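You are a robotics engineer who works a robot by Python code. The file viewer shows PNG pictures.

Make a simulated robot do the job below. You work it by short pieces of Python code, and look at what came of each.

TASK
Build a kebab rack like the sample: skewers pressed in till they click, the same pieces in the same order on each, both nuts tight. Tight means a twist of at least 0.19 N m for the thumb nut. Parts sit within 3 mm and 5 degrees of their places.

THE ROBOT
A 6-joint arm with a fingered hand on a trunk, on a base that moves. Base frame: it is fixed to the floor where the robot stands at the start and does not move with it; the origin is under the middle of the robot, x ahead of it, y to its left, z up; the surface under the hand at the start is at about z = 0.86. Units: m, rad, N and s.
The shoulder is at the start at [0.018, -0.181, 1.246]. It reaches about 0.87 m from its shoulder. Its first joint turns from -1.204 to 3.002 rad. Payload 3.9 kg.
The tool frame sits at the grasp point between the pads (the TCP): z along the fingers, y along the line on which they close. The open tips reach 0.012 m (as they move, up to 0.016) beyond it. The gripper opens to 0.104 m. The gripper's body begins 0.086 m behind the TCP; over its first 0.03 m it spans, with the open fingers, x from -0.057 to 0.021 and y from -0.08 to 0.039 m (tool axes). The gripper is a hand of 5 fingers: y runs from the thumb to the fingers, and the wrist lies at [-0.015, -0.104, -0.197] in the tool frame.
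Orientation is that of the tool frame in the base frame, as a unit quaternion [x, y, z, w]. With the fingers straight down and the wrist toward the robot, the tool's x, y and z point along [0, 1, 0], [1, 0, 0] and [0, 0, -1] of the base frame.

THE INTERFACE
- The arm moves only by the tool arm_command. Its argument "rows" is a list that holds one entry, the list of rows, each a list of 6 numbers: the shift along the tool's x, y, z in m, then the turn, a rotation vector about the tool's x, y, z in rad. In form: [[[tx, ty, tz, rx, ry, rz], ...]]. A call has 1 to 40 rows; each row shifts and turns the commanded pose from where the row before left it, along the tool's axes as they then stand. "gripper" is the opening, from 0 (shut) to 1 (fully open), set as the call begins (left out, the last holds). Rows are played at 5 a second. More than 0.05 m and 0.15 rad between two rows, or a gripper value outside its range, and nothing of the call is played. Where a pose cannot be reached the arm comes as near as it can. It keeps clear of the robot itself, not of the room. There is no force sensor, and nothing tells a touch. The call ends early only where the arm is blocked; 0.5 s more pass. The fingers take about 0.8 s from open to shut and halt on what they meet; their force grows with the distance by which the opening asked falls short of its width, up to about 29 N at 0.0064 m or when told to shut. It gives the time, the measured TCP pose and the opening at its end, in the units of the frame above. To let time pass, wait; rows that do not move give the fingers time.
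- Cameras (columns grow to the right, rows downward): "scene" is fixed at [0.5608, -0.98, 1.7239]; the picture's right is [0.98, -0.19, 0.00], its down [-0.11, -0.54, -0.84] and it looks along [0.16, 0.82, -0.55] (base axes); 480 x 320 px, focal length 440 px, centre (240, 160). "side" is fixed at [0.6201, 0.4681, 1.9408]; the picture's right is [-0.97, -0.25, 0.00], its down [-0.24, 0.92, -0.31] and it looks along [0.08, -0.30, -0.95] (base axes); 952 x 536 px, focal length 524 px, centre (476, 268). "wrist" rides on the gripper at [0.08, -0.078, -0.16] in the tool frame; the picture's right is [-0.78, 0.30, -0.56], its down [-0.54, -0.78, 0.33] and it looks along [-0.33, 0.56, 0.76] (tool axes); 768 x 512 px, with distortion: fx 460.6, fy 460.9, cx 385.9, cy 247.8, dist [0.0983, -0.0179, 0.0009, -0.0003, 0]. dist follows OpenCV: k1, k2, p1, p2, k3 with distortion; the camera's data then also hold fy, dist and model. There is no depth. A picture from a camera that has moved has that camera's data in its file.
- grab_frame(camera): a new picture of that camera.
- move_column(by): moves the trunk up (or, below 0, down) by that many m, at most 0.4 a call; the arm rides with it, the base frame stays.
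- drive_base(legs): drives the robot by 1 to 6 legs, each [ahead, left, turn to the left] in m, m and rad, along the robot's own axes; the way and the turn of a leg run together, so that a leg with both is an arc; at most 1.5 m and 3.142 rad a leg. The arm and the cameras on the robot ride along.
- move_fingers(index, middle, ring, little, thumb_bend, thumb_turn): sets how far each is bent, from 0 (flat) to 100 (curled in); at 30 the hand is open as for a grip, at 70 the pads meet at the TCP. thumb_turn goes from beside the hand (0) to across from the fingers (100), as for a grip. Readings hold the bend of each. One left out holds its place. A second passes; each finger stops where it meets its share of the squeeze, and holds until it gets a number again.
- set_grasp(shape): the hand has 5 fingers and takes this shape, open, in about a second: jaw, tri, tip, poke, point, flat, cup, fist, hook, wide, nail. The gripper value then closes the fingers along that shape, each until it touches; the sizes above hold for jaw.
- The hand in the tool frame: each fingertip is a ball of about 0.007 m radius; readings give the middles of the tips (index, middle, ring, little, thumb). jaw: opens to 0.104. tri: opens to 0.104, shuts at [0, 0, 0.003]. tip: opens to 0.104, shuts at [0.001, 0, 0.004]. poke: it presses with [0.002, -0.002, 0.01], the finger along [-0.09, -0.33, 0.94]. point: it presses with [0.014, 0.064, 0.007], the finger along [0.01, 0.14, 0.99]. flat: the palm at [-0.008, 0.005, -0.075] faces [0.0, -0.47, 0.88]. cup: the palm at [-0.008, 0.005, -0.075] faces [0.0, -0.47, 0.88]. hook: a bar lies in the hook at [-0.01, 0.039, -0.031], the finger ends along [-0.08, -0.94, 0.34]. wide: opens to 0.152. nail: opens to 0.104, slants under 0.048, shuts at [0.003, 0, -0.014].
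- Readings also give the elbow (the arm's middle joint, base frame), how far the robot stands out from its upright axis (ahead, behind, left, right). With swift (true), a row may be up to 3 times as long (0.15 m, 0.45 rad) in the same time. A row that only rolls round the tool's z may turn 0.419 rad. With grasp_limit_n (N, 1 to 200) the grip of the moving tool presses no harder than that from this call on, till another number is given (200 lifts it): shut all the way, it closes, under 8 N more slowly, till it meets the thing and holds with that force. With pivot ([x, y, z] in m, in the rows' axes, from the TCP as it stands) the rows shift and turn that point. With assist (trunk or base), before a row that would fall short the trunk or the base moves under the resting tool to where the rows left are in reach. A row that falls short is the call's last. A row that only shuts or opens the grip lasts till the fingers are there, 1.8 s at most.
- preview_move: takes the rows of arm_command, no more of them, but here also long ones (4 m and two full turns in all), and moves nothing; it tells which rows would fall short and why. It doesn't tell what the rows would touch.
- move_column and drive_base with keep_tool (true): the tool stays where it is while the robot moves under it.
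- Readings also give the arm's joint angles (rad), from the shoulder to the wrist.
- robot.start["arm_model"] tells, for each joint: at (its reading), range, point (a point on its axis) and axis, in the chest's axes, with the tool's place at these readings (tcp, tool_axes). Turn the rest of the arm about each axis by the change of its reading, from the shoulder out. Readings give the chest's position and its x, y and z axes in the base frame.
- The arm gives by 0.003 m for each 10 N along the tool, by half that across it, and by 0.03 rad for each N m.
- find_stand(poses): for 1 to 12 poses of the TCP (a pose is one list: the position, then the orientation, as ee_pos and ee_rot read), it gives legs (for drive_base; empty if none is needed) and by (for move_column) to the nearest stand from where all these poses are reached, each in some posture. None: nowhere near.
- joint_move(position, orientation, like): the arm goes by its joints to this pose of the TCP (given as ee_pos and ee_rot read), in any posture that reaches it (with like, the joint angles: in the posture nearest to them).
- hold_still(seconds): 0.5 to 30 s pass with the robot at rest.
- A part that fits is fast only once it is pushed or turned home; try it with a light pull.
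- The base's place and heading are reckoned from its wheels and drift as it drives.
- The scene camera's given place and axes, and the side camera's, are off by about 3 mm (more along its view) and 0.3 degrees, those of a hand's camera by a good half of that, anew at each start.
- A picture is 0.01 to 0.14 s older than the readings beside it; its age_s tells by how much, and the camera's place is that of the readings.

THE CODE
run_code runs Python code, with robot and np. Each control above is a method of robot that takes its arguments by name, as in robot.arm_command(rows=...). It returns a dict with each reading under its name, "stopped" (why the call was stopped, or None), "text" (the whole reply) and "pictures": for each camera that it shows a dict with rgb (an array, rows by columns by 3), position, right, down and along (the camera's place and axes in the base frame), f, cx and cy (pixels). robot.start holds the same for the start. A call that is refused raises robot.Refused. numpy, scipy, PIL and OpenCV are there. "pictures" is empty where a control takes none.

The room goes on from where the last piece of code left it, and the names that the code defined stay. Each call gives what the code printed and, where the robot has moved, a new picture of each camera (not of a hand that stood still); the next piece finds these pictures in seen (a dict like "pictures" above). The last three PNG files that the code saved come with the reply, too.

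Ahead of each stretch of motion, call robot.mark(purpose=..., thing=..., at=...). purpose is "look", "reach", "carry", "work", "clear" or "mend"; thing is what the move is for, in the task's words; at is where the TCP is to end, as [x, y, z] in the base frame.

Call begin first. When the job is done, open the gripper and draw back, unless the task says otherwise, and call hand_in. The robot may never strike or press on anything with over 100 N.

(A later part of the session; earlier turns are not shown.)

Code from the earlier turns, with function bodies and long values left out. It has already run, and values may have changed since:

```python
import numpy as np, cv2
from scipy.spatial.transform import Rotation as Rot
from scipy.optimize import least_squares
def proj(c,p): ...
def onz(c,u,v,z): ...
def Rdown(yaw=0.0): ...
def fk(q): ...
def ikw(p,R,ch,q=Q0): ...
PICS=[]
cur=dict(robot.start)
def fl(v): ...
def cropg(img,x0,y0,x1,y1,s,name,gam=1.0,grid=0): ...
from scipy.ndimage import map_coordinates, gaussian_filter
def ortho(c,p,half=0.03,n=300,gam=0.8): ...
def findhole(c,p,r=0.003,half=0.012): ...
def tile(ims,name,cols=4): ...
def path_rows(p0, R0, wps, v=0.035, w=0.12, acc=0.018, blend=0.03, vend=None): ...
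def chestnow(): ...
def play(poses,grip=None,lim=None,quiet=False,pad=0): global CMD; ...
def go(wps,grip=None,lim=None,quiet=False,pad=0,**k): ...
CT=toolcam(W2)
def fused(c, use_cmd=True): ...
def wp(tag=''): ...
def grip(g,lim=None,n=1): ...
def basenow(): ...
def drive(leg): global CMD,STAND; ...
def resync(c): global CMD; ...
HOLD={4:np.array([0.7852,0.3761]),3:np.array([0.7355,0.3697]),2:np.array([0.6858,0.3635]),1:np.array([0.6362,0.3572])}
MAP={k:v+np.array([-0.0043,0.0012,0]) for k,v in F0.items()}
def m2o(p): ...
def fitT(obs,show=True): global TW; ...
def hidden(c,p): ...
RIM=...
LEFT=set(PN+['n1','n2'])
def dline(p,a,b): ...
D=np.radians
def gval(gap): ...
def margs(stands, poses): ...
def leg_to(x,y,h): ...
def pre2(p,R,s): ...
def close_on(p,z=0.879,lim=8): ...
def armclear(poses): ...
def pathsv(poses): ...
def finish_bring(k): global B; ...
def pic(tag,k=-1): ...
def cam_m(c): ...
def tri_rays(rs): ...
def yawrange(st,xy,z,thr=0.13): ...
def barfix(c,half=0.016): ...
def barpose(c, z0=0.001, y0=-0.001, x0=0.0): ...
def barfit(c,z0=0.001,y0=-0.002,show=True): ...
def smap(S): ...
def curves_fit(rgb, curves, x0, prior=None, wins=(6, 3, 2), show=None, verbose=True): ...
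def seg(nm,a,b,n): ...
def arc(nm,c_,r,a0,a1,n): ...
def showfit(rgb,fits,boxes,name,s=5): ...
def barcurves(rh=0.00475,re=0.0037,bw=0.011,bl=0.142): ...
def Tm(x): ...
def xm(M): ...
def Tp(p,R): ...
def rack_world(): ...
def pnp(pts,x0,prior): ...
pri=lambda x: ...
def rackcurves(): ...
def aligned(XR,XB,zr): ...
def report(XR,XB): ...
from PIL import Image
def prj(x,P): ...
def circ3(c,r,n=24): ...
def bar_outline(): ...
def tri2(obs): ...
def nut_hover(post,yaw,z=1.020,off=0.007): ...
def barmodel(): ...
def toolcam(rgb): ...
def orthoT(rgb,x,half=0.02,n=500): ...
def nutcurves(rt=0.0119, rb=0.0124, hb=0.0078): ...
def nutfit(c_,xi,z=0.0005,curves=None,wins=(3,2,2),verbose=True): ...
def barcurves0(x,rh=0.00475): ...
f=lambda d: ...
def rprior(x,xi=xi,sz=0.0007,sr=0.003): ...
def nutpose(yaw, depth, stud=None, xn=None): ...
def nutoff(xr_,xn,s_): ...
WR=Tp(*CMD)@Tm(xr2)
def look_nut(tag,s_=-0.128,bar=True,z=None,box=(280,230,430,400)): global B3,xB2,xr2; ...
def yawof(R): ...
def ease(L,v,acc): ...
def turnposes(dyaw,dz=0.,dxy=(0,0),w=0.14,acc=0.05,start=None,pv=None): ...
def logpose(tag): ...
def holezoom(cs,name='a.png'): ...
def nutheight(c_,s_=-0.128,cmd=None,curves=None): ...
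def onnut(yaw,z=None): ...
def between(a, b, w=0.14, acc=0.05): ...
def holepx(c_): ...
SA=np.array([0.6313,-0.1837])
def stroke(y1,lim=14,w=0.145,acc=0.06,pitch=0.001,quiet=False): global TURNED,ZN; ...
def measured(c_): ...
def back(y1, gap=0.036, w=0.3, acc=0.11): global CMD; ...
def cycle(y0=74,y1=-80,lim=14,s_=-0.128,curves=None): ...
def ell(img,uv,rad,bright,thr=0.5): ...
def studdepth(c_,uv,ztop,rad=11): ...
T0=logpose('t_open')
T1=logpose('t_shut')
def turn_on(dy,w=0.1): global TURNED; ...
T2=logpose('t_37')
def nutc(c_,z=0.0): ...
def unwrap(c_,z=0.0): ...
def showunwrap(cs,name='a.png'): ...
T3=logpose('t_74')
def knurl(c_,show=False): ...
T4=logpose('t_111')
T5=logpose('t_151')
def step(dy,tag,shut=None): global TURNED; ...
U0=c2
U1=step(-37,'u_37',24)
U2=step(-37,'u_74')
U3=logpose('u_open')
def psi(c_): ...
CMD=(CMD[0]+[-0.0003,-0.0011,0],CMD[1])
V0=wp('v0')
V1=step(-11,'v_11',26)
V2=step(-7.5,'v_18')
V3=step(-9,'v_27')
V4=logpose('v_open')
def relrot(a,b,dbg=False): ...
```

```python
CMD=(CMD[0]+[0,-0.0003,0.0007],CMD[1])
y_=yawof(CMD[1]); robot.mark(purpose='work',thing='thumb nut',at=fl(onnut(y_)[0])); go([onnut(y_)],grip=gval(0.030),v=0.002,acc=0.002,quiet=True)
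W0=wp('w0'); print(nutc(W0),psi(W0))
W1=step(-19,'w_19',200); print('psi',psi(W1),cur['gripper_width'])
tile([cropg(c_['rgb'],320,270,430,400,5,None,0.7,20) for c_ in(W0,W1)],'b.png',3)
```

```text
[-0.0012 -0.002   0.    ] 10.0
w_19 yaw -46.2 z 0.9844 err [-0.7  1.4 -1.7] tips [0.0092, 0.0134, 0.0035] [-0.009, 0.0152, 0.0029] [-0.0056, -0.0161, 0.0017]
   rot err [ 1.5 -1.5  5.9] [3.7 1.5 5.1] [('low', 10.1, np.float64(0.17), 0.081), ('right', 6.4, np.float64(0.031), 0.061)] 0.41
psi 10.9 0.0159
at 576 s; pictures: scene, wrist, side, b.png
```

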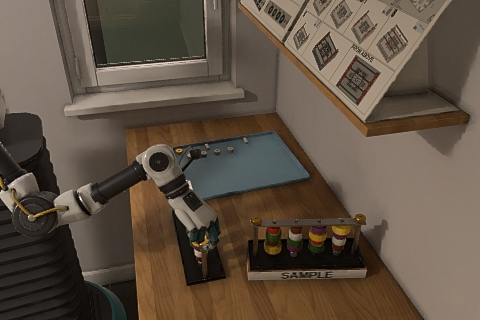

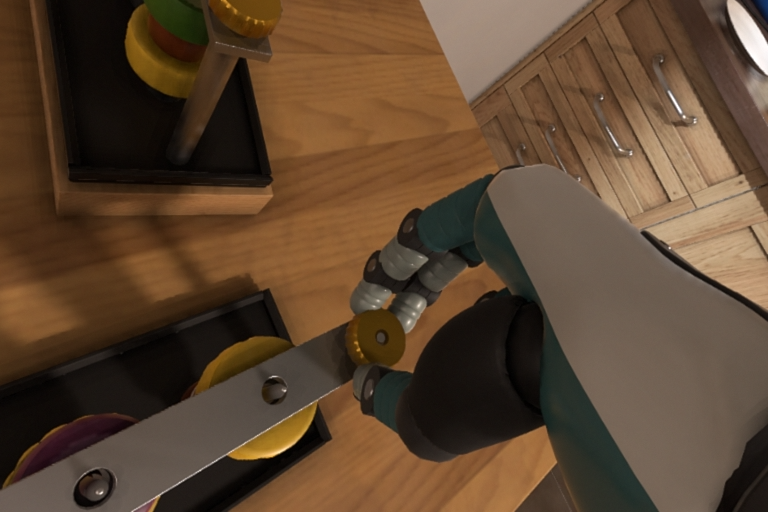

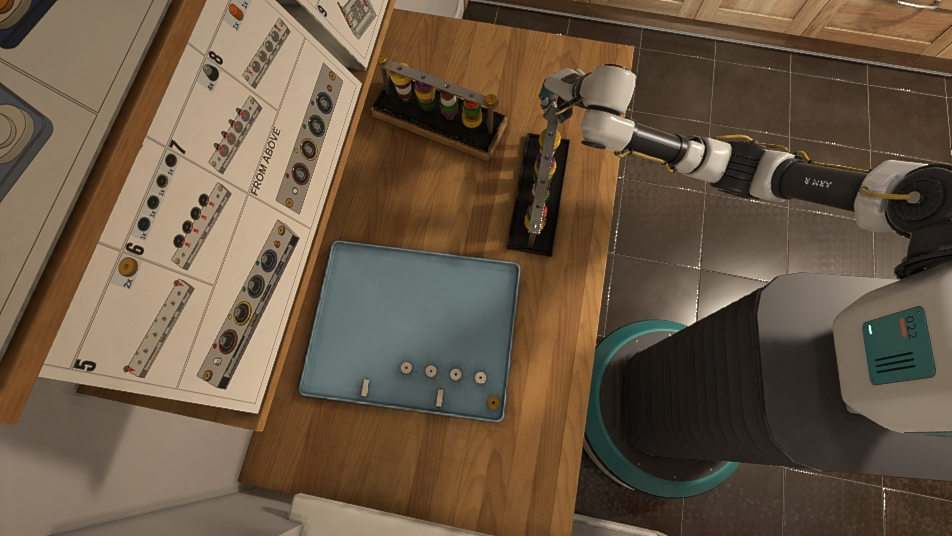

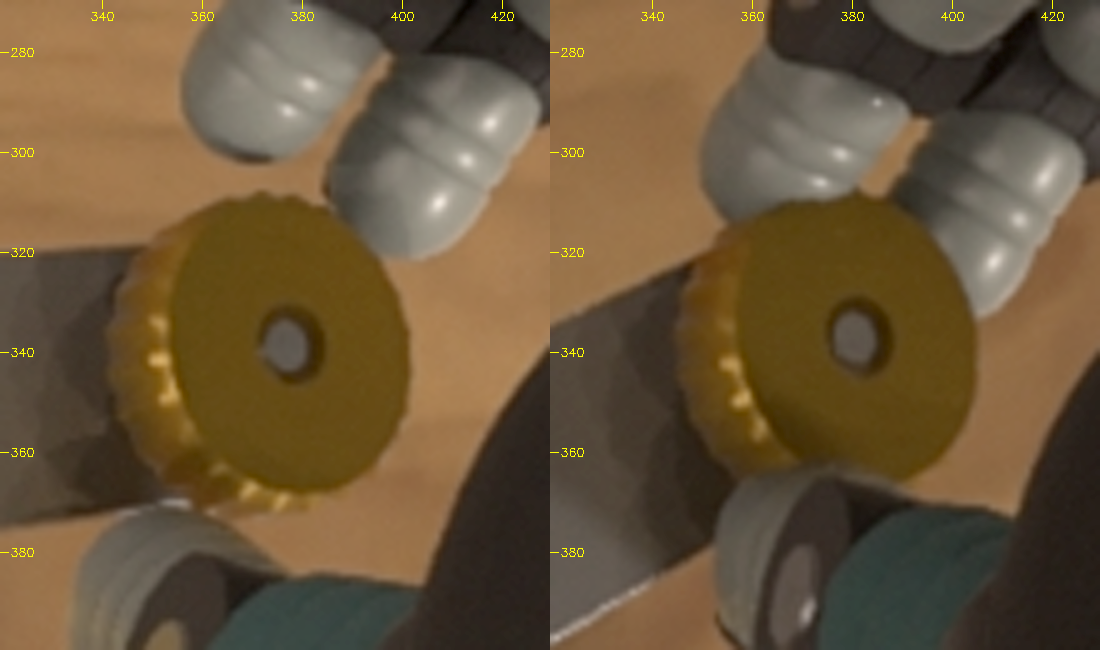

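```python
W2=step(-12,'w_31'); print('psi',psi(W2),cur['gripper_width'])
robot.mark(purpose='clear',thing='thumb nut',at=fl(np.r_[CMD[0][:2],1.016]))
grip(gval(0.036)); W3=logpose('w_open'); print(np.round(Rot.from_matrix(W3['ee'][1]@CMD[1].T).as_rotvec()*1000,1),'psi',psi(W3),studdepth(W3,(375,340),0.987))
print(relrot(W2,W3))
tile([cropg(c_['rgb'],320,270,430,400,5,None,0.7,20) for c_ in(W1,W2,W3)],'b.png',3)
```

```text
w_31 yaw -57.9 z 0.985 err [-0.6 -0.4 -1.1] tips [0.0084, 0.0128, 0.0027] [-0.0078, 0.016, 0.0028] [-0.0056, -0.0161, 0.0017]
   rot err [-1.4  1.7 10.4] [-0.5  1.9 11.5] [('low', 14.9, np.float64(0.179), 0.084), ('right', 13.4, np.float64(0.1), 0.076)] 0.62
psi 12.4 0.0148
t 578.7 w 0.036 [56.0, 56.0, 97.0, 98.0, 55.0, 100.0] [0.0086, 0.0246, 0.0041] [-0.0092, 0.0253, 0.0032] [-0.0007, -0.027, 0.0032] err [-0.4  0.2 -1.2]
w_open yaw -58.6 z 0.9857 err [-0.3 -0.  -0.4] tips [0.0086, 0.0246, 0.0041] [-0.0092, 0.0253, 0.0032] [-0.0007, -0.027, 0.0032]
[-0.5  3.8 -1.1] psi 11.7 (0.59, -0.04, (13.3, 16.5), (7.9, 10.0))
(array([-0.24, -0.59,  0.17, -2.66,  4.65, 12.62]), array([0.07, 0.09, 0.06]), 293, 145)
at 579 s; pictures: scene, wrist, side, b.png
```

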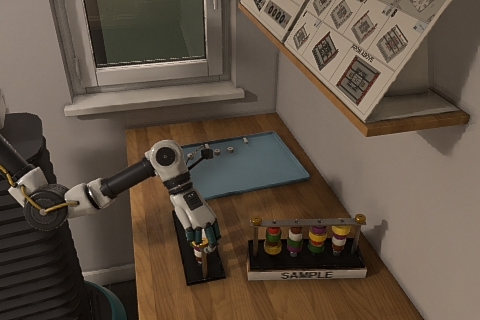

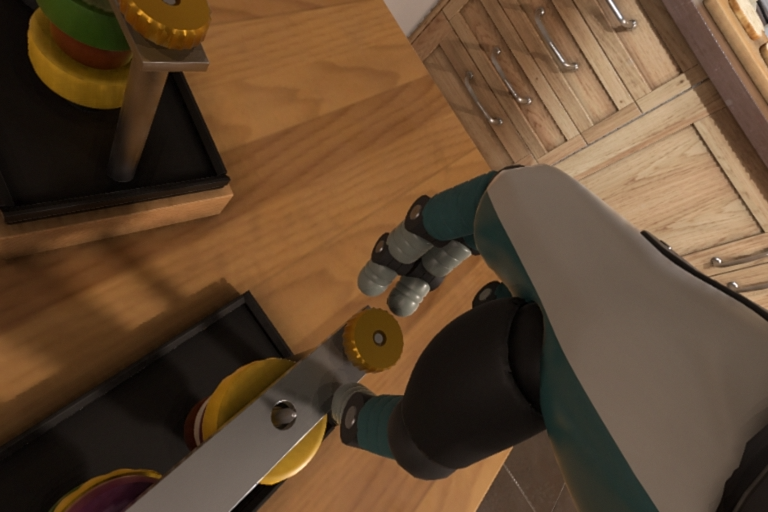

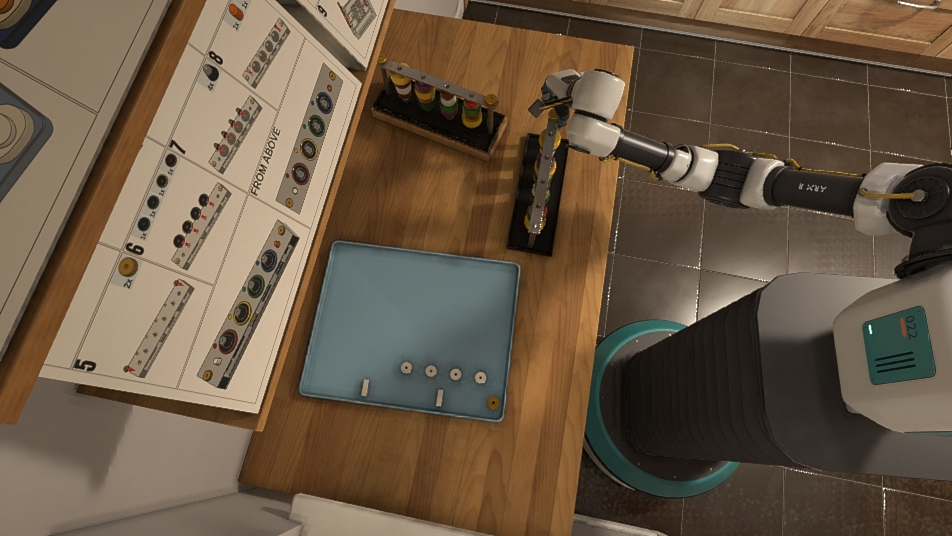

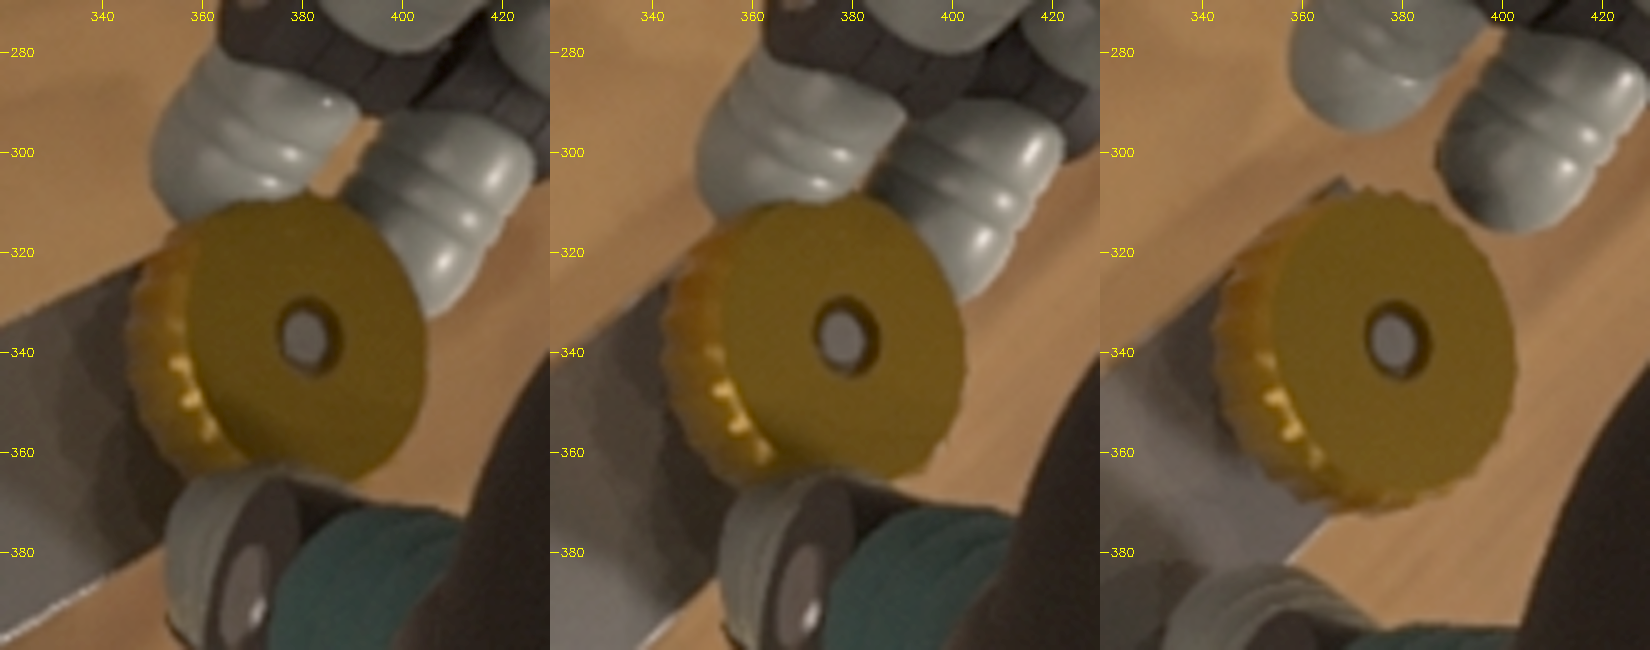

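```python
def clear2(c,yaw,gap):
    R=Rdown(np.radians(yaw)); a=gap/2+0.007; out=(9,'')
    for fn,x,y in [('i',0.0087,a+0.001),('m',-0.0088,a+0.001),('t',0,-a-0.001)]:
        q=(c+R@np.array([x,y,0]))[:2]
        for i in range(1,5): out=min(out,(np.linalg.norm(q-HOLD[i])-0.0075-0.012,fn+'hold'))
        for j,(a_,b_) in enumerate(RIM): out=min(out,(dline(q,a_,b_)-0.002-0.0075,fn+'rim%d'%j))
    return round(out[0]*1000,1),out[1]
ys=list(range(-90,151,10))
print([(y,)+clear2(MAP['n2'],y,0.032) for y in ys])
for st in [(0.056,0.223,D(h),0.06) for h in(40,45,50,55,60,65,70)]:
    m=margs([st],[(np.r_[MAP['n2'][:2],z],Rdown(D(y))) for y in ys for z in(0.877,0.93)]).reshape(len(ys),2).min(1)
    print(round(np.degrees(st[2])),[(y,round(float(v),2)) for y,v in zip(ys,m) if v>0.15])
Sd=seen['side']; im=ortho(Sd,np.r_[MAP['n2'][:2],0.875],0.06,600,1.0); Image.fromarray(im).save('a.png')
best=[]
for i,(t_,c_) in enumerate(PICS):
    g=m2o(MAP['n2']); d=g-c_['position']
    if d@c_['along']>0.5*np.linalg.norm(d):
        uv=proj(c_,g)
        if 60<uv[0]<700 and 60<uv[1]<450 and not hidden(fused(c_),g): best.append((round(float(np.linalg.norm(d)),3),i,t_,uv))
best.sort(key=lambda z:z[0]); print(best[:5])
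tile([cropg(PICS[i][1]['rgb'],max(0,int(uv[0])-100),max(0,int(uv[1])-100),max(0,int(uv[0])-100)+200,max(0,int(uv[1])-100)+200,3,None,0.7,50) for d,i,t_,uv in best[:2]],'b.png',2)
```

```text
[(-90, np.float64(0.4), 'trim2'), (-80, np.float64(0.2), 'trim2'), (-70, np.float64(0.8), 'trim2'), (-60, np.float64(2.1), 'trim2'), (-50, np.float64(0.7), 'trim0'), (-40, np.float64(-2.7), 'trim0'), (-30, np.float64(-5.5), 'trim0'), (-20, np.float64(-7.7), 'trim0'), (-10, np.float64(-9.3), 'trim0'), (0, np.float64(-10.2), 'trim0'), (10, np.float64(-10.4), 'trim0'), (20, np.float64(-9.9), 'trim0'), (30, np.float64(-8.6), 'trim0'), (40, np.float64(-6.7), 'trim0'), (50, np.float64(-4.1), 'trim0'), (60, np.float64(-1.0), 'trim0'), (70, np.float64(-1.1), 'irim2'), (80, np.float64(-1.3), 'irim2'), (90, np.float64(-0.7), 'irim2'), (100, np.float64(-0.2), 'mrim2'), (110, np.float64(-1.2), 'mrim2'), (120, np.float64(-3.7), 'irim0'), (130, np.float64(-6.7), 'irim0'), (140, np.float64(-9.1), 'irim0'), (150, np.float64(-10.8), 'irim0')]
40 [(-10, 0.16), (0, 0.18), (10, 0.21), (20, 0.25), (30, 0.3), (40, 0.36), (50, 0.42), (60, 0.47), (70, 0.49), (80, 0.45), (90, 0.39), (100, 0.33), (110, 0.25), (120, 0.17)]
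45 [(-50, 0.16), (-40, 0.23), (-30, 0.23), (-20, 0.24), (-10, 0.26), (0, 0.28), (10, 0.32), (20, 0.37), (30, 0.42), (40, 0.48), (50, 0.53), (60, 0.54), (70, 0.53), (80, 0.5), (90, 0.45), (100, 0.38), (110, 0.3), (120, 0.21)]
50 [(-40, 0.18), (-30, 0.26), (-20, 0.33), (-10, 0.36), (0, 0.39), (10, 0.43), (20, 0.48), (30, 0.54), (40, 0.56), (50, 0.58), (60, 0.59), (70, 0.6), (80, 0.58), (90, 0.54), (100, 0.48), (110, 0.39), (120, 0.29), (130, 0.18)]
55 [(-30, 0.19), (-20, 0.26), (-10, 0.33), (0, 0.38), (10, 0.44), (20, 0.48), (30, 0.53), (40, 0.54), (50, 0.53), (60, 0.54), (70, 0.54), (80, 0.54), (90, 0.54), (100, 0.55), (110, 0.53), (120, 0.41), (130, 0.28), (140, 0.15)]
60 [(-20, 0.19), (-10, 0.26), (0, 0.33), (10, 0.4), (20, 0.47), (30, 0.49), (40, 0.47), (50, 0.44), (60, 0.41), (70, 0.39), (80, 0.38), (90, 0.39), (100, 0.41), (110, 0.44), (120, 0.47), (130, 0.44), (140, 0.28)]
65 [(-10, 0.2), (0, 0.29), (10, 0.38), (20, 0.43), (30, 0.37), (40, 0.3), (50, 0.22), (100, 0.15), (110, 0.25), (120, 0.32), (130, 0.37), (140, 0.42), (150, 0.29)]
70 [(-10, 0.17), (0, 0.28), (10, 0.32), (20, 0.23), (130, 0.17), (140, 0.27), (150, 0.34)]
[(0.257, 25, 'rod', array([111.7189, 258.6363])), (0.257, 26, 'rod_ref', array([111.6891, 258.3171])), (0.259, 82, 'grasp', array([371.1647,  87.9465])), (0.267, 66, 'rod', array([221.413 , 257.0469])), (0.267, 67, 'rod_ref', array([220.8789, 258.0925]))]
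at 579 s; pictures: a.png, b.png
```

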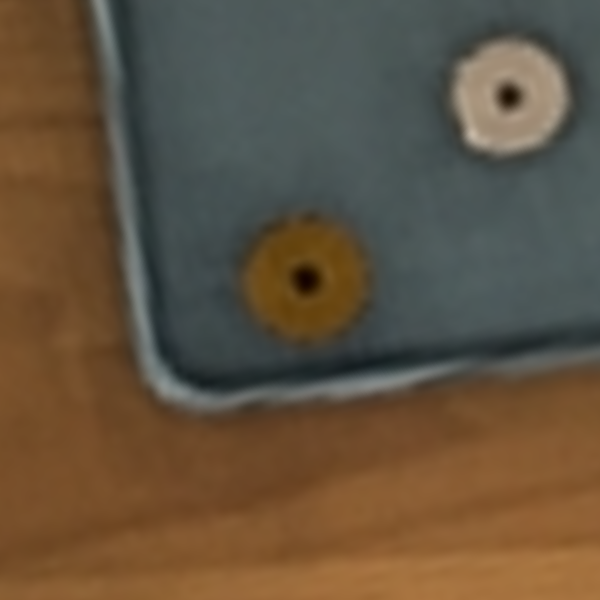

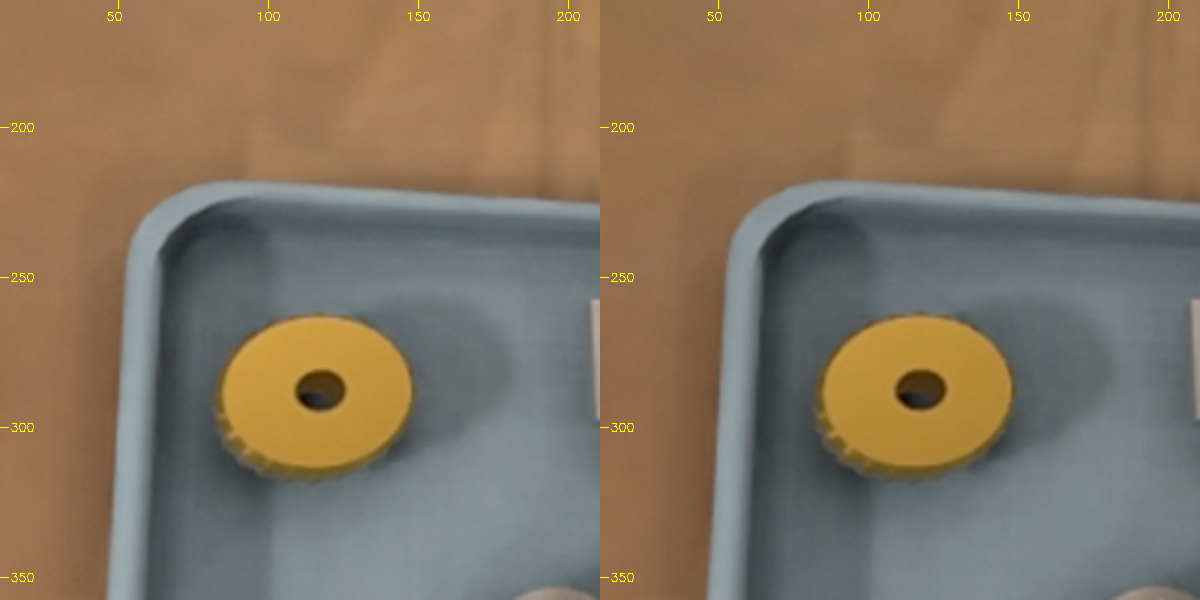

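```python
WR0=WR.copy(); SA0=SA.copy()
# the rack as last measured at this stand
obs={'post1':(WR@[0.1282,0,-0.0164,1])[:3],'post0':(WR@[-0.128,0,-0.0164,1])[:3]}; fitT(obs); fitT(obs)
g=m2o(MAP['n2']); R=Rdown(D(96)); s=np.r_[basenow()[:2],D(51)]; print(g,basenow())
p_,R_=pre2(np.r_[g[:2]+[0.0,-0.012],1.016],R,s); p0=CMD[0]
poses=path_rows(*CMD,[(np.r_[p0[:2],1.02],CMD[1]),(p_,R_)],v=0.04,w=0.14,acc=0.012,blend=0.012)
print(p_,yawof(R_),len(poses),pathsv(poses),armclear(poses),np.round([x[0] for x in poses[:5]],3))
assert min(pathsv(poses))>0.15
robot.mark(purpose='reach',thing='thumb nut',at=fl(np.r_[g[:2],0.877]))
play(poses,grip=gval(0.036)); Z0=wp('left_nut0')
drive(leg_to(*s)); A=resync(wp('turned'))
p,rr,e=findhole(A,g,0.0033,0.02); print(p,(p-g)*1000,rr,e,hidden(A,g),yawof(CMD[1]))
```

```text
TW [ 0.4  1.6 28.2] {'post1': [-0.1, -0.0], 'post0': [0.1, -0.0]}
TW [ 0.3  1.2 28.7] {'post1': [-0.0, -0.0], 'post0': [0.0, -0.0]}
[0.5952 0.4157 0.8777] [0.0559 0.2232 0.199 ]
[0.5865 0.0185 1.016 ] 56.401860123103376 18 [0.32, 0.28, 0.3, 0.33, 0.36, 0.39, 0.43, 0.46, 0.47, 0.46, 0.46, 0.46, 0.47, 0.49, 0.48, 0.43, 0.39, 0.38] 0.21437045532154977 [[ 0.632 -0.184  0.998]
 [ 0.631 -0.182  1.019]
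 [ 0.629 -0.17   1.02 ]
 [ 0.626 -0.156  1.019]
 [ 0.622 -0.142  1.019]]
t=582.9 n=18 pos [0.586  0.0181 1.0129] err mm [-0.5 -0.4 -3.1] rot mrad [-6. -0.  2.] w 0.0347 marg 0.28
t 585.0 base [0.048  0.2211 0.897 ] pos [0.5904 0.4116 1.0154] err [ 4.4  6.3 -0.6] rot [-6. -2.  5.]
[0.598  0.4147 0.8777] [ 2.7903 -0.9567  0.    ] 0.0032508317079584063 0.029107401315785944 False 96.53935903743762
at 585 s; pictures: scene, wrist, side
```

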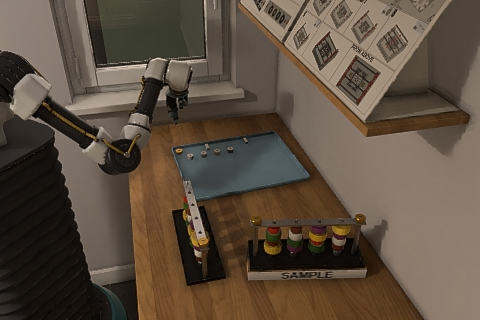

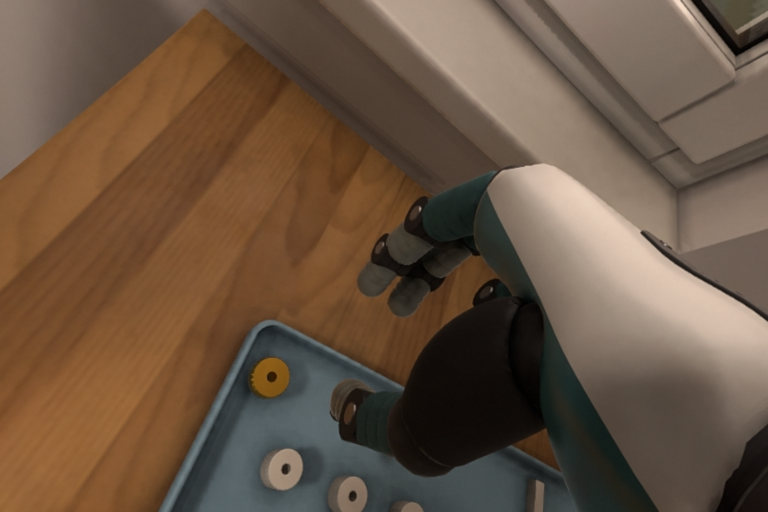

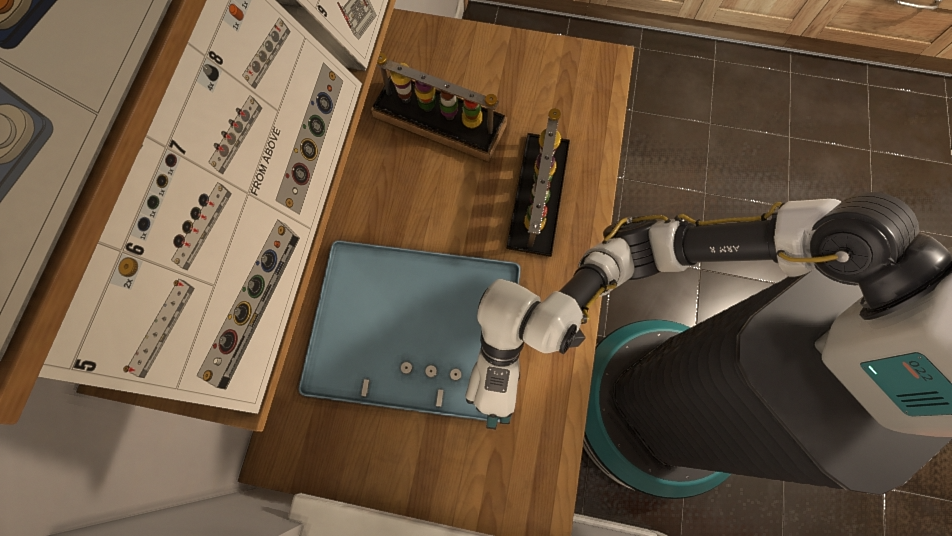

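```python
R=Rdown(D(98)); pn=p.copy()
q=np.r_[pn[:2],0]-R@np.array([0,-0.0018,0]); q[2]=0.910
poses=path_rows(*CMD,[(np.r_[q[:2],0.96],R),(q,R)],v=0.04,acc=0.012,blend=0.03); last=(np.r_[q[:2],0.877],R)
qq=np.array(cur['joint angles']); ch=chestnow()
for p_,R_ in poses+[last]: qq,ok=ikw(p_,R_,ch,qq)
pts=ch[0]+fk(qq)[2]@ch[1].T; print(np.round(pts,3),cur['elbow'],pathsv(poses+[last]),armclear(poses+[last]))
assert min(pathsv(poses+[last]))>0.2 and armclear(poses+[last])>0.11 and pts[:,2].min()>0.96
play(poses,grip=gval(0.032)); A=wp('n2'); p,rr,e=findhole(A,pn,0.0033,0.012); print(p,(p-pn)*1000,rr,e,cur['fingertips'])
im=ortho(A,np.r_[p[:2],0.875],0.045,900,1.0).copy(); im=(255*(im/255.)**0.7).astype(np.uint8)
for f_ in np.array(cur['fingertips'])[[0,1,4]]:
    w_=R@(f_+[0.00045,-0.0023+0.0018,0]); cv2.circle(im,(int(450-w_[1]*1e4),int(450-w_[0]*1e4)),70,(0,255,255),1)
Image.fromarray(im).save('a.png')
```

```text
[[0.145 0.162 1.309]
 [0.2   0.118 1.309]
 [0.385 0.117 1.033]
 [0.457 0.188 1.037]
 [0.627 0.315 1.074]
 [0.623 0.348 1.03 ]] [0.4284, 0.1054, 1.0665] [0.39, 0.42, 0.47, 0.51, 0.53, 0.59] 0.1891398180987677
t=586.4 n=5 pos [0.5976 0.4156 0.9094] err mm [-0.1 -0.9 -0.6] rot mrad [-2. -4. -2.] w 0.0298 marg 0.39
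[0.5979 0.4148 0.8777] [-0.0226  0.0031  0.    ] 0.003281074307968297 0.028293610942987373 [[0.0093, 0.022, 0.0048], [-0.0086, 0.0236, 0.0031], [-0.0249, -0.0071, -0.0556], [-0.0368, -0.0077, -0.0613], [0.0008, -0.0233, 0.0026]]
at 586 s; pictures: scene, wrist, side, a.png
```

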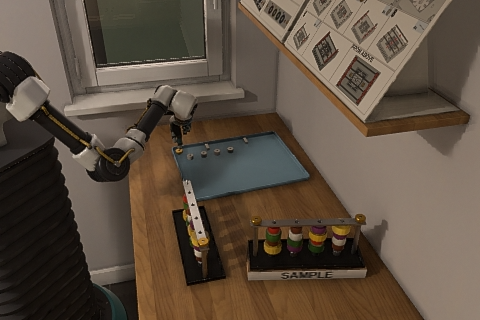

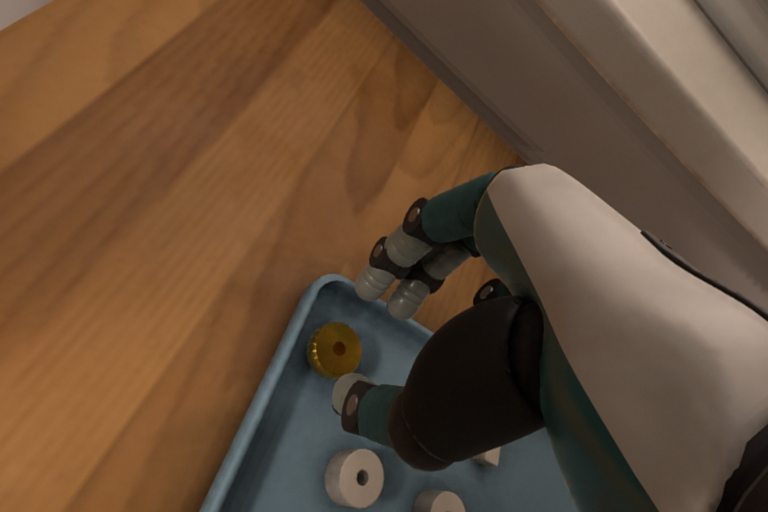

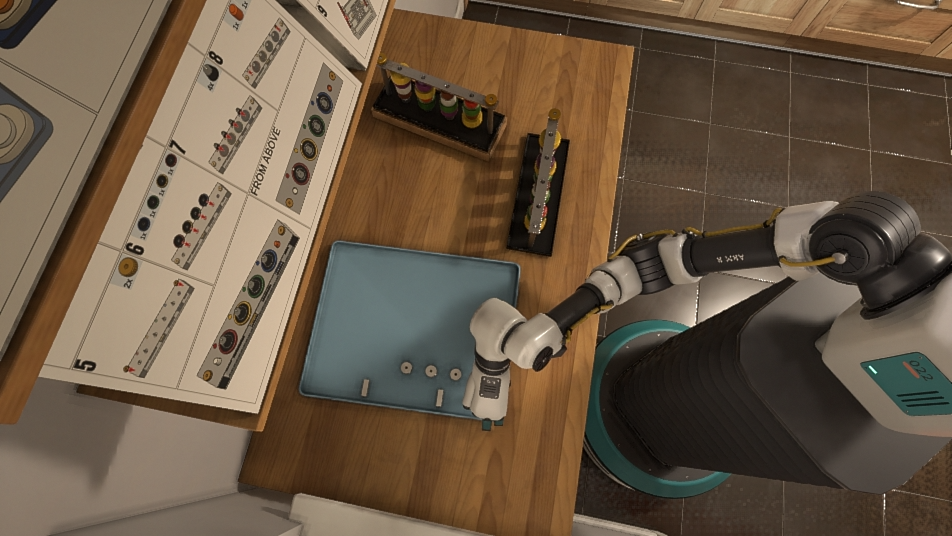

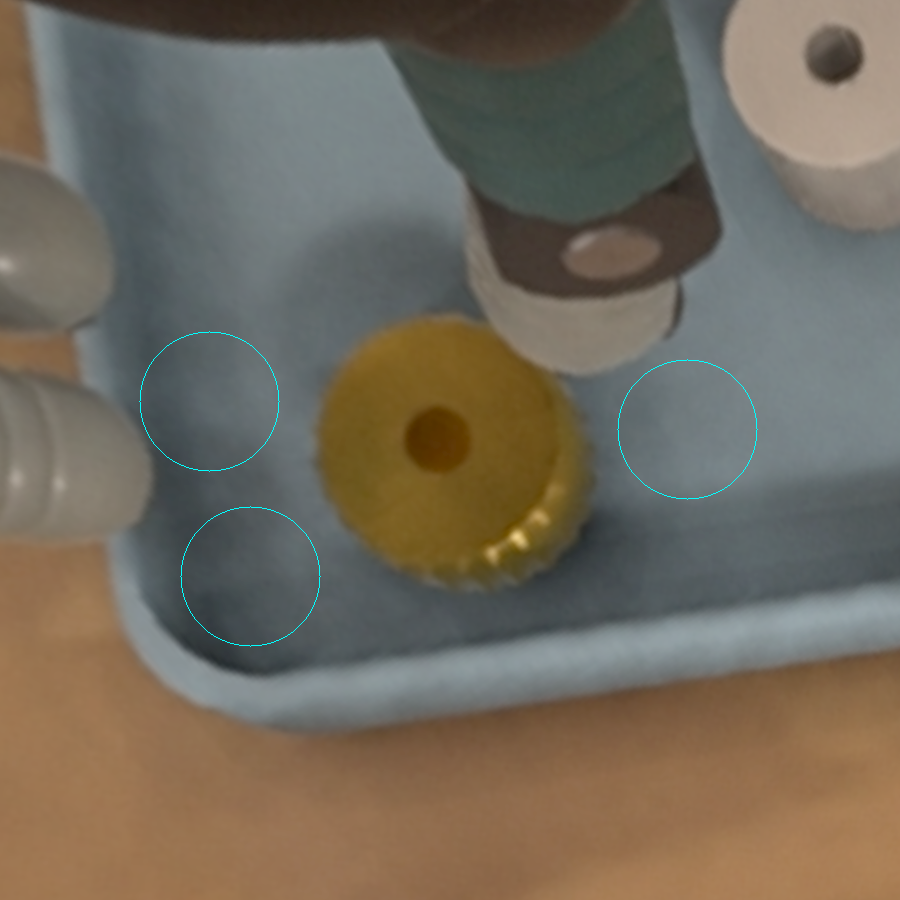

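```python
p=onz(A,*proj(A,p),0.8772)
G=close_on(p,0.8771,10)
p0,R=G['ee']; g=p0+R@np.array([0,-0.0025,0]); g[2]=0.8772
ph,rr,e=findhole(G,g,0.0033,0.011); HT=R.T@(ph-p0); print(ph,rr,e,HT,cur['fingertips'])
xn0=np.r_[HT,xm(np.linalg.inv(Tp(*G['ee']))@Tp([0,0,0],Rdown(D(yawof(R)))))[3:]]
xG=nutfit(G,xn0,HT[2])[0]; print(np.round(xG*1000,1),np.round(xn0*1000,1))
tile([cropg(G['rgb'],320,270,430,400,6,None,0.7,20)],'a.png',1)
```

```text
t=587.7 n=4 pos [0.598  0.4168 0.8786] err mm [ 0.2 -0.9  1.4] rot mrad [ 4. -6.  0.] w 0.0299 marg 0.54
t 588.9 w 0.017 [63.0, 63.0, 97.0, 97.0, 64.0, 100.0] [0.0092, 0.0164, 0.0039] [-0.0086, 0.0159, 0.0042] [-0.0004, -0.0166, 0.0029] err [-0.1 -1.2  0.7]
[0.5975 0.4151 0.8772] 0.003279736399574248 0.03895782644865978 [ 0.0004 -0.002   0.0005] [[0.0092, 0.0164, 0.0039], [-0.0086, 0.0159, 0.0042], [-0.0247, -0.0071, -0.0583], [-0.036, -0.0084, -0.064], [-0.0004, -0.0166, 0.0029]]
{np.str_('hole'): (24, -0.12, 0.18), np.str_('left'): (20, -0.13, 0.15), np.str_('right'): (16, 0.37, 0.37), np.str_('mid'): (4, 0.19, 0.19), np.str_('low'): (16, 0.95, 0.95)}
[ 0.3 -2.   0.5 42.5  3.3 -0. ] [ 0.4 -2.   0.5  0.4  2.8 -0. ]
at 589 s; pictures: scene, wrist, side, a.png
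```

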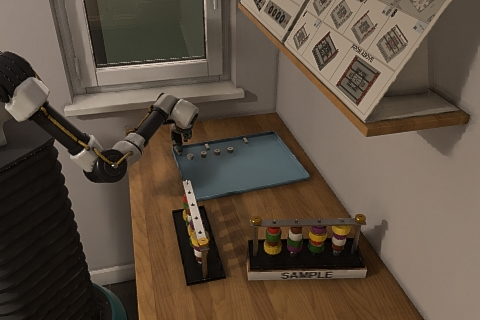

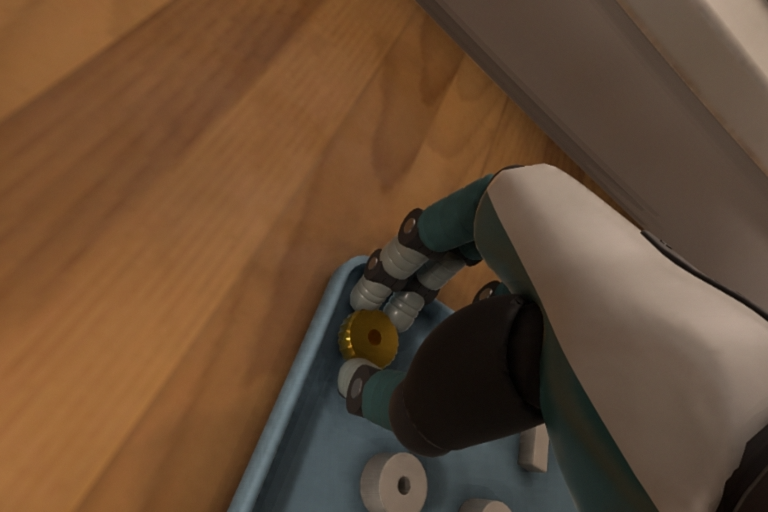

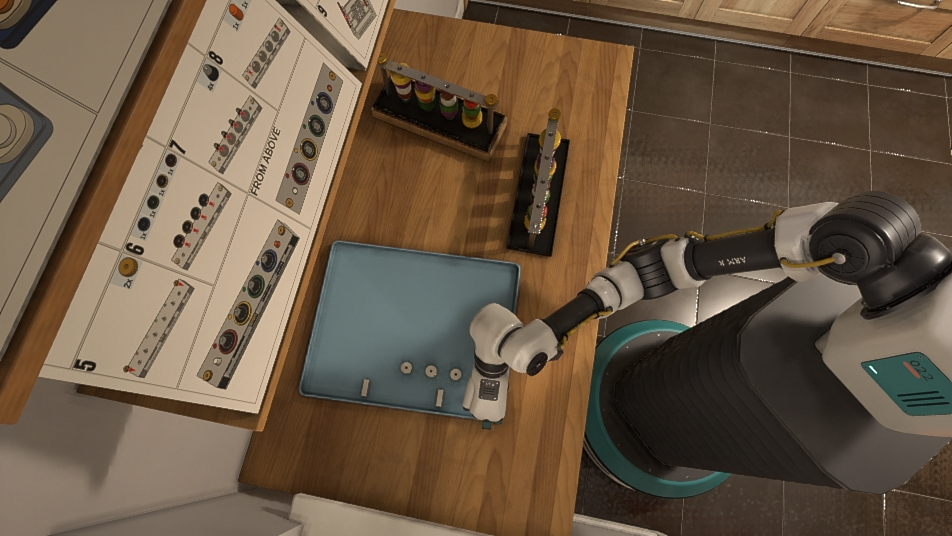

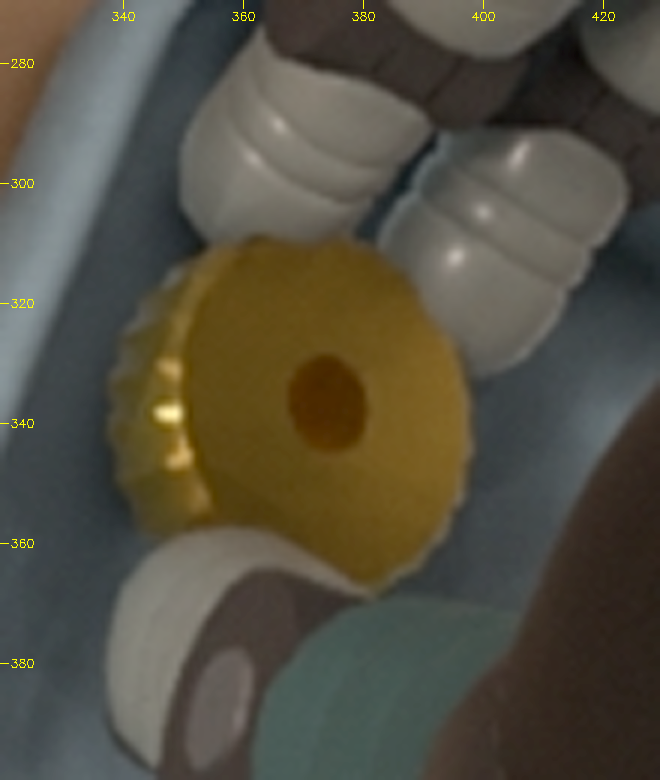

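```python
LEFT.discard('n2')
for h in(9,11,13,15): print(h,yawrange((0.05,0.222,D(h),0.06),m2o(MAP['post1'])[:2],0.988,0.17))
q,R=nut_hover('post1',76); s=np.r_[basenow()[:2],D(12.5)]; p_,R_=pre2(q,R,s); p0=CMD[0]
poses=path_rows(*CMD,[(p0+[0,0,0.05],CMD[1]),(p_,R_)],v=0.04,acc=0.012,blend=0.03)
print(p_,yawof(R_),pathsv(poses),armclear(poses))
assert min(pathsv(poses))>0.15
robot.mark(purpose='carry',thing='thumb nut',at=fl(np.r_[m2o(MAP['post1'])[:2],0.992]))
play(poses); drive(leg_to(*s)); B=resync(wp('nut_hover'))
pe,Re=B['ee']; h_,rr,e=findhole(B,pe+Re@HT,0.0033,0.01); print('shift in hand',(Re.T@(h_-pe)-HT)*1000,rr,e,cur['fingertips'])
x0=xm(np.linalg.inv(Tp(pe,Re))@rack_world())
showfit(B['rgb'],[prj(x0,barmodel())],[(220,290,420,510)],'a.png',s=5)
```

```text
9 [-71, 74]
11 [-69, 76]
13 [-62, 78]
15 [-60, 85]
[0.5841 0.4597 1.02  ] 114.89431422323486 [0.57, 0.54, 0.47, 0.36, 0.26, 0.2, 0.16] 0.19112978167246186
t=590.7 n=7 pos [0.5838 0.4584 1.0194] err mm [-0.3 -1.3 -0.6] rot mrad [-3.  3.  3.] w 0.0159 marg 0.16
t 593.0 base [0.0557 0.2217 0.215 ] pos [0.6147 0.0674 1.0187] err [-7.6 -1.6 -1.3] rot [-4.  0. -3.]
shift in hand [-0.7549  0.0151  0.0008] 0.0032563077883326626 0.05425288468766717 [[0.0091, 0.0146, 0.004], [-0.0086, 0.0159, 0.0042], [-0.025, -0.0036, -0.0655], [-0.0367, -0.0046, -0.0699], [-0.0006, -0.0175, 0.003]]
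at 593 s; pictures: scene, wrist, side, a.png
```

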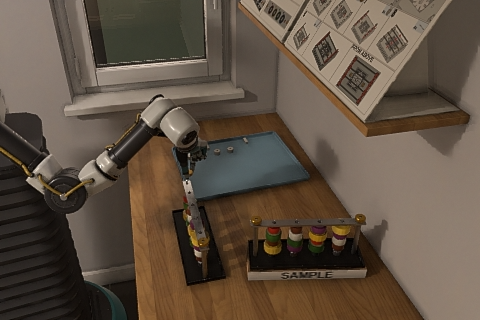

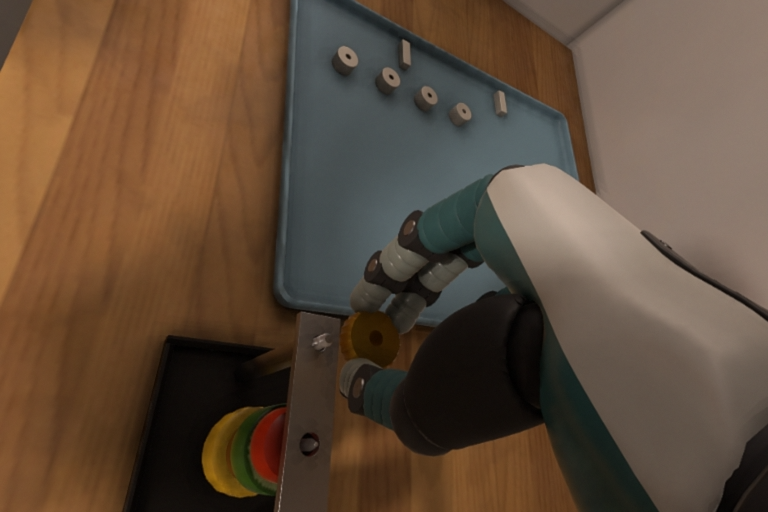

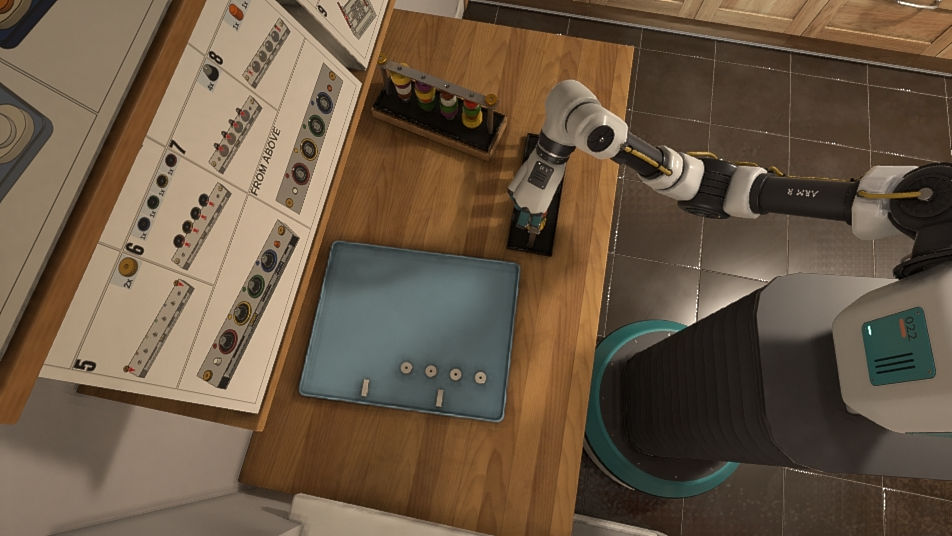

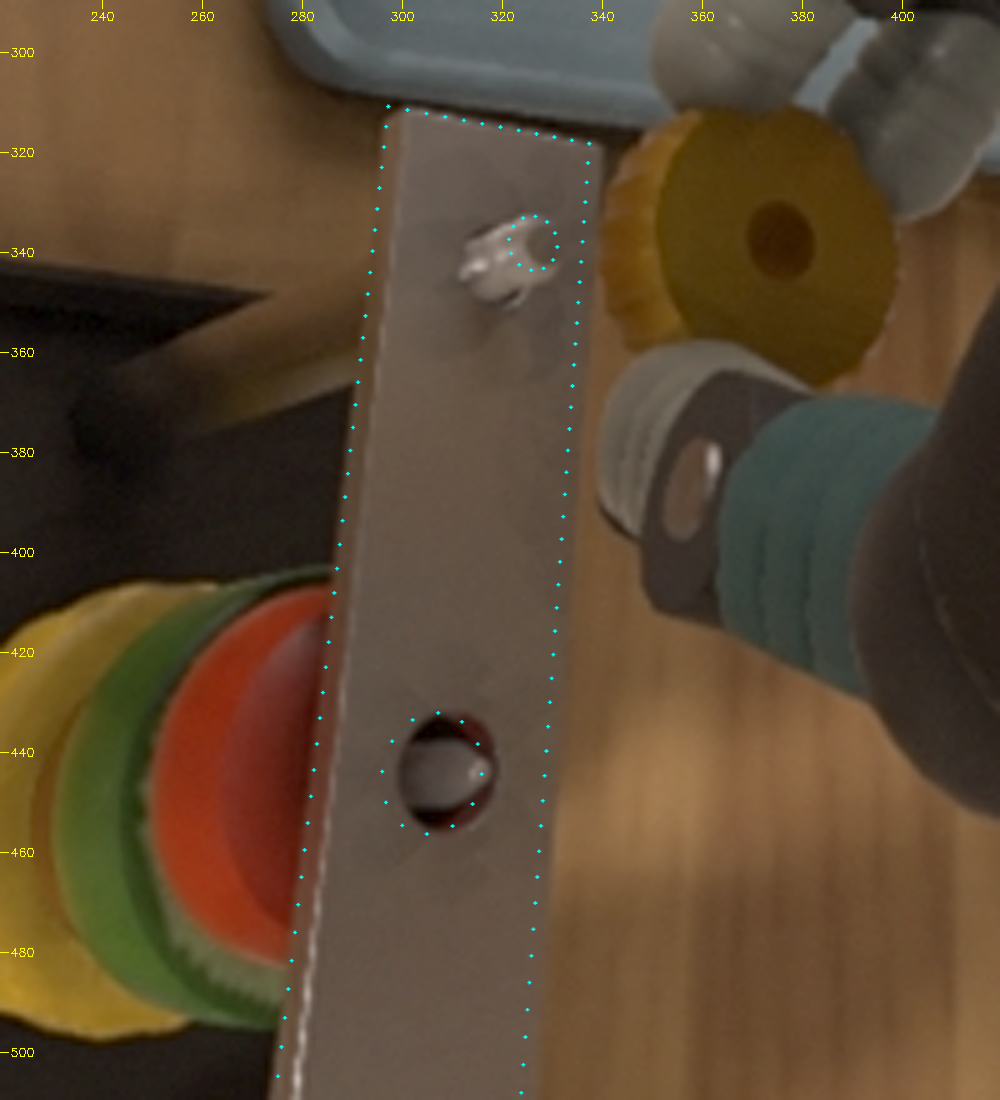

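```python
def barcurves1(x,rh=0.00475):
    cam=np.linalg.inv(Tm(x))@np.r_[CT['position'],1]; sg=np.sign(cam[1])
    cv=[seg('far',[0.05,-sg*0.011,-0.0049],[0.139,-sg*0.011,-0.0049],40),seg('nearB',[0.131,sg*0.011,-0.0001],[0.140,sg*0.011,-0.0001],5),seg('nearB',[0.05,sg*0.011,-0.0001],[0.114,sg*0.011,-0.0001],30),seg('end',[0.142,-0.009,-0.0049],[0.142,0.009,-0.0049],12)]
    a=np.degrees(np.arctan2(cam[1],cam[0]-0.084)); cv+=[arc('h',[0.084,0,-0.0049],rh,a-100,a+100,18),arc('hf',[0.084,0,-0.0049],rh,a+120,a+240,10)]
    return cv
def unhidden(cv,x,polys):
    out=[]
    for nm,P,T in cv:
        uv=prj(x,P); k=np.array([all(cv2.pointPolygonTest(np.array(pl,np.float32),(float(u),float(v)),True)<-3 for pl in polys) for u,v in uv])
        if k.any(): out.append((nm,P[k],T[k]))
    return out
HANDP=[[(337,335),(342,318),(350,290),(362,250),(400,200),(768,150),(768,512),(540,440),(440,470),(400,450),(385,430),(345,412),(335,385),(342,360)]]
def barfit1(c_,xi,sz=0.0005,wins=(4,2,2),verbose=True):
    pr=lambda x:np.r_[rprior(x,xi,sz,0.002),(x[5]-xi[5])/0.01]
    return curves_fit(c_['rgb'],unhidden(barcurves1(xi),xi,HANDP),xi,prior=pr,wins=wins,verbose=verbose)
xi=x0+[-0.0012,0.0008,-0.0006,0,0,0]
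xr,uv,E=barfit1(B,xi); print(np.round((xr-xi)*1000,2),(Tp(*B['ee'])@Tm(xr)@[0.1282,0,-0.0164,1]))
xB,uvn,En=nutfit(B,np.r_[Re.T@(h_-pe),0.03,0.05,0],0.0005); print(np.round(xB*1000,1))
showfit(B['rgb'],[uv,uvn,prj(xr,circ3([0.1282,0,-0.0164],0.002,12))],[(290,300,410,375)],'a.png',s=10)
showfit(B['rgb'],[],[(290,300,410,375)],'b.png',s=10)
```

```text
{np.str_('far'): (23, 0.12, 0.17), np.str_('nearB'): (28, -0.13, 0.13), np.str_('end'): (12, 0.04, 0.07), np.str_('h'): (16, -0.11, 0.23), np.str_('hf'): (9, -0.23, 0.23)}
[-0.03 -0.03  0.6   0.04  0.34  1.66] [0.609  0.0705 0.9848 1.    ]
{np.str_('hole'): (24, -0.07, 0.21), np.str_('left'): (20, -0.03, 0.09), np.str_('right'): (16, -0.04, 0.23), np.str_('mid'): (4, -0.41, 0.41), np.str_('low'): (14, 0.25, 0.25)}
[-0.3 -2.   0.5 20.2 26.7 -0. ]
at 593 s; pictures: a.png, b.png
```

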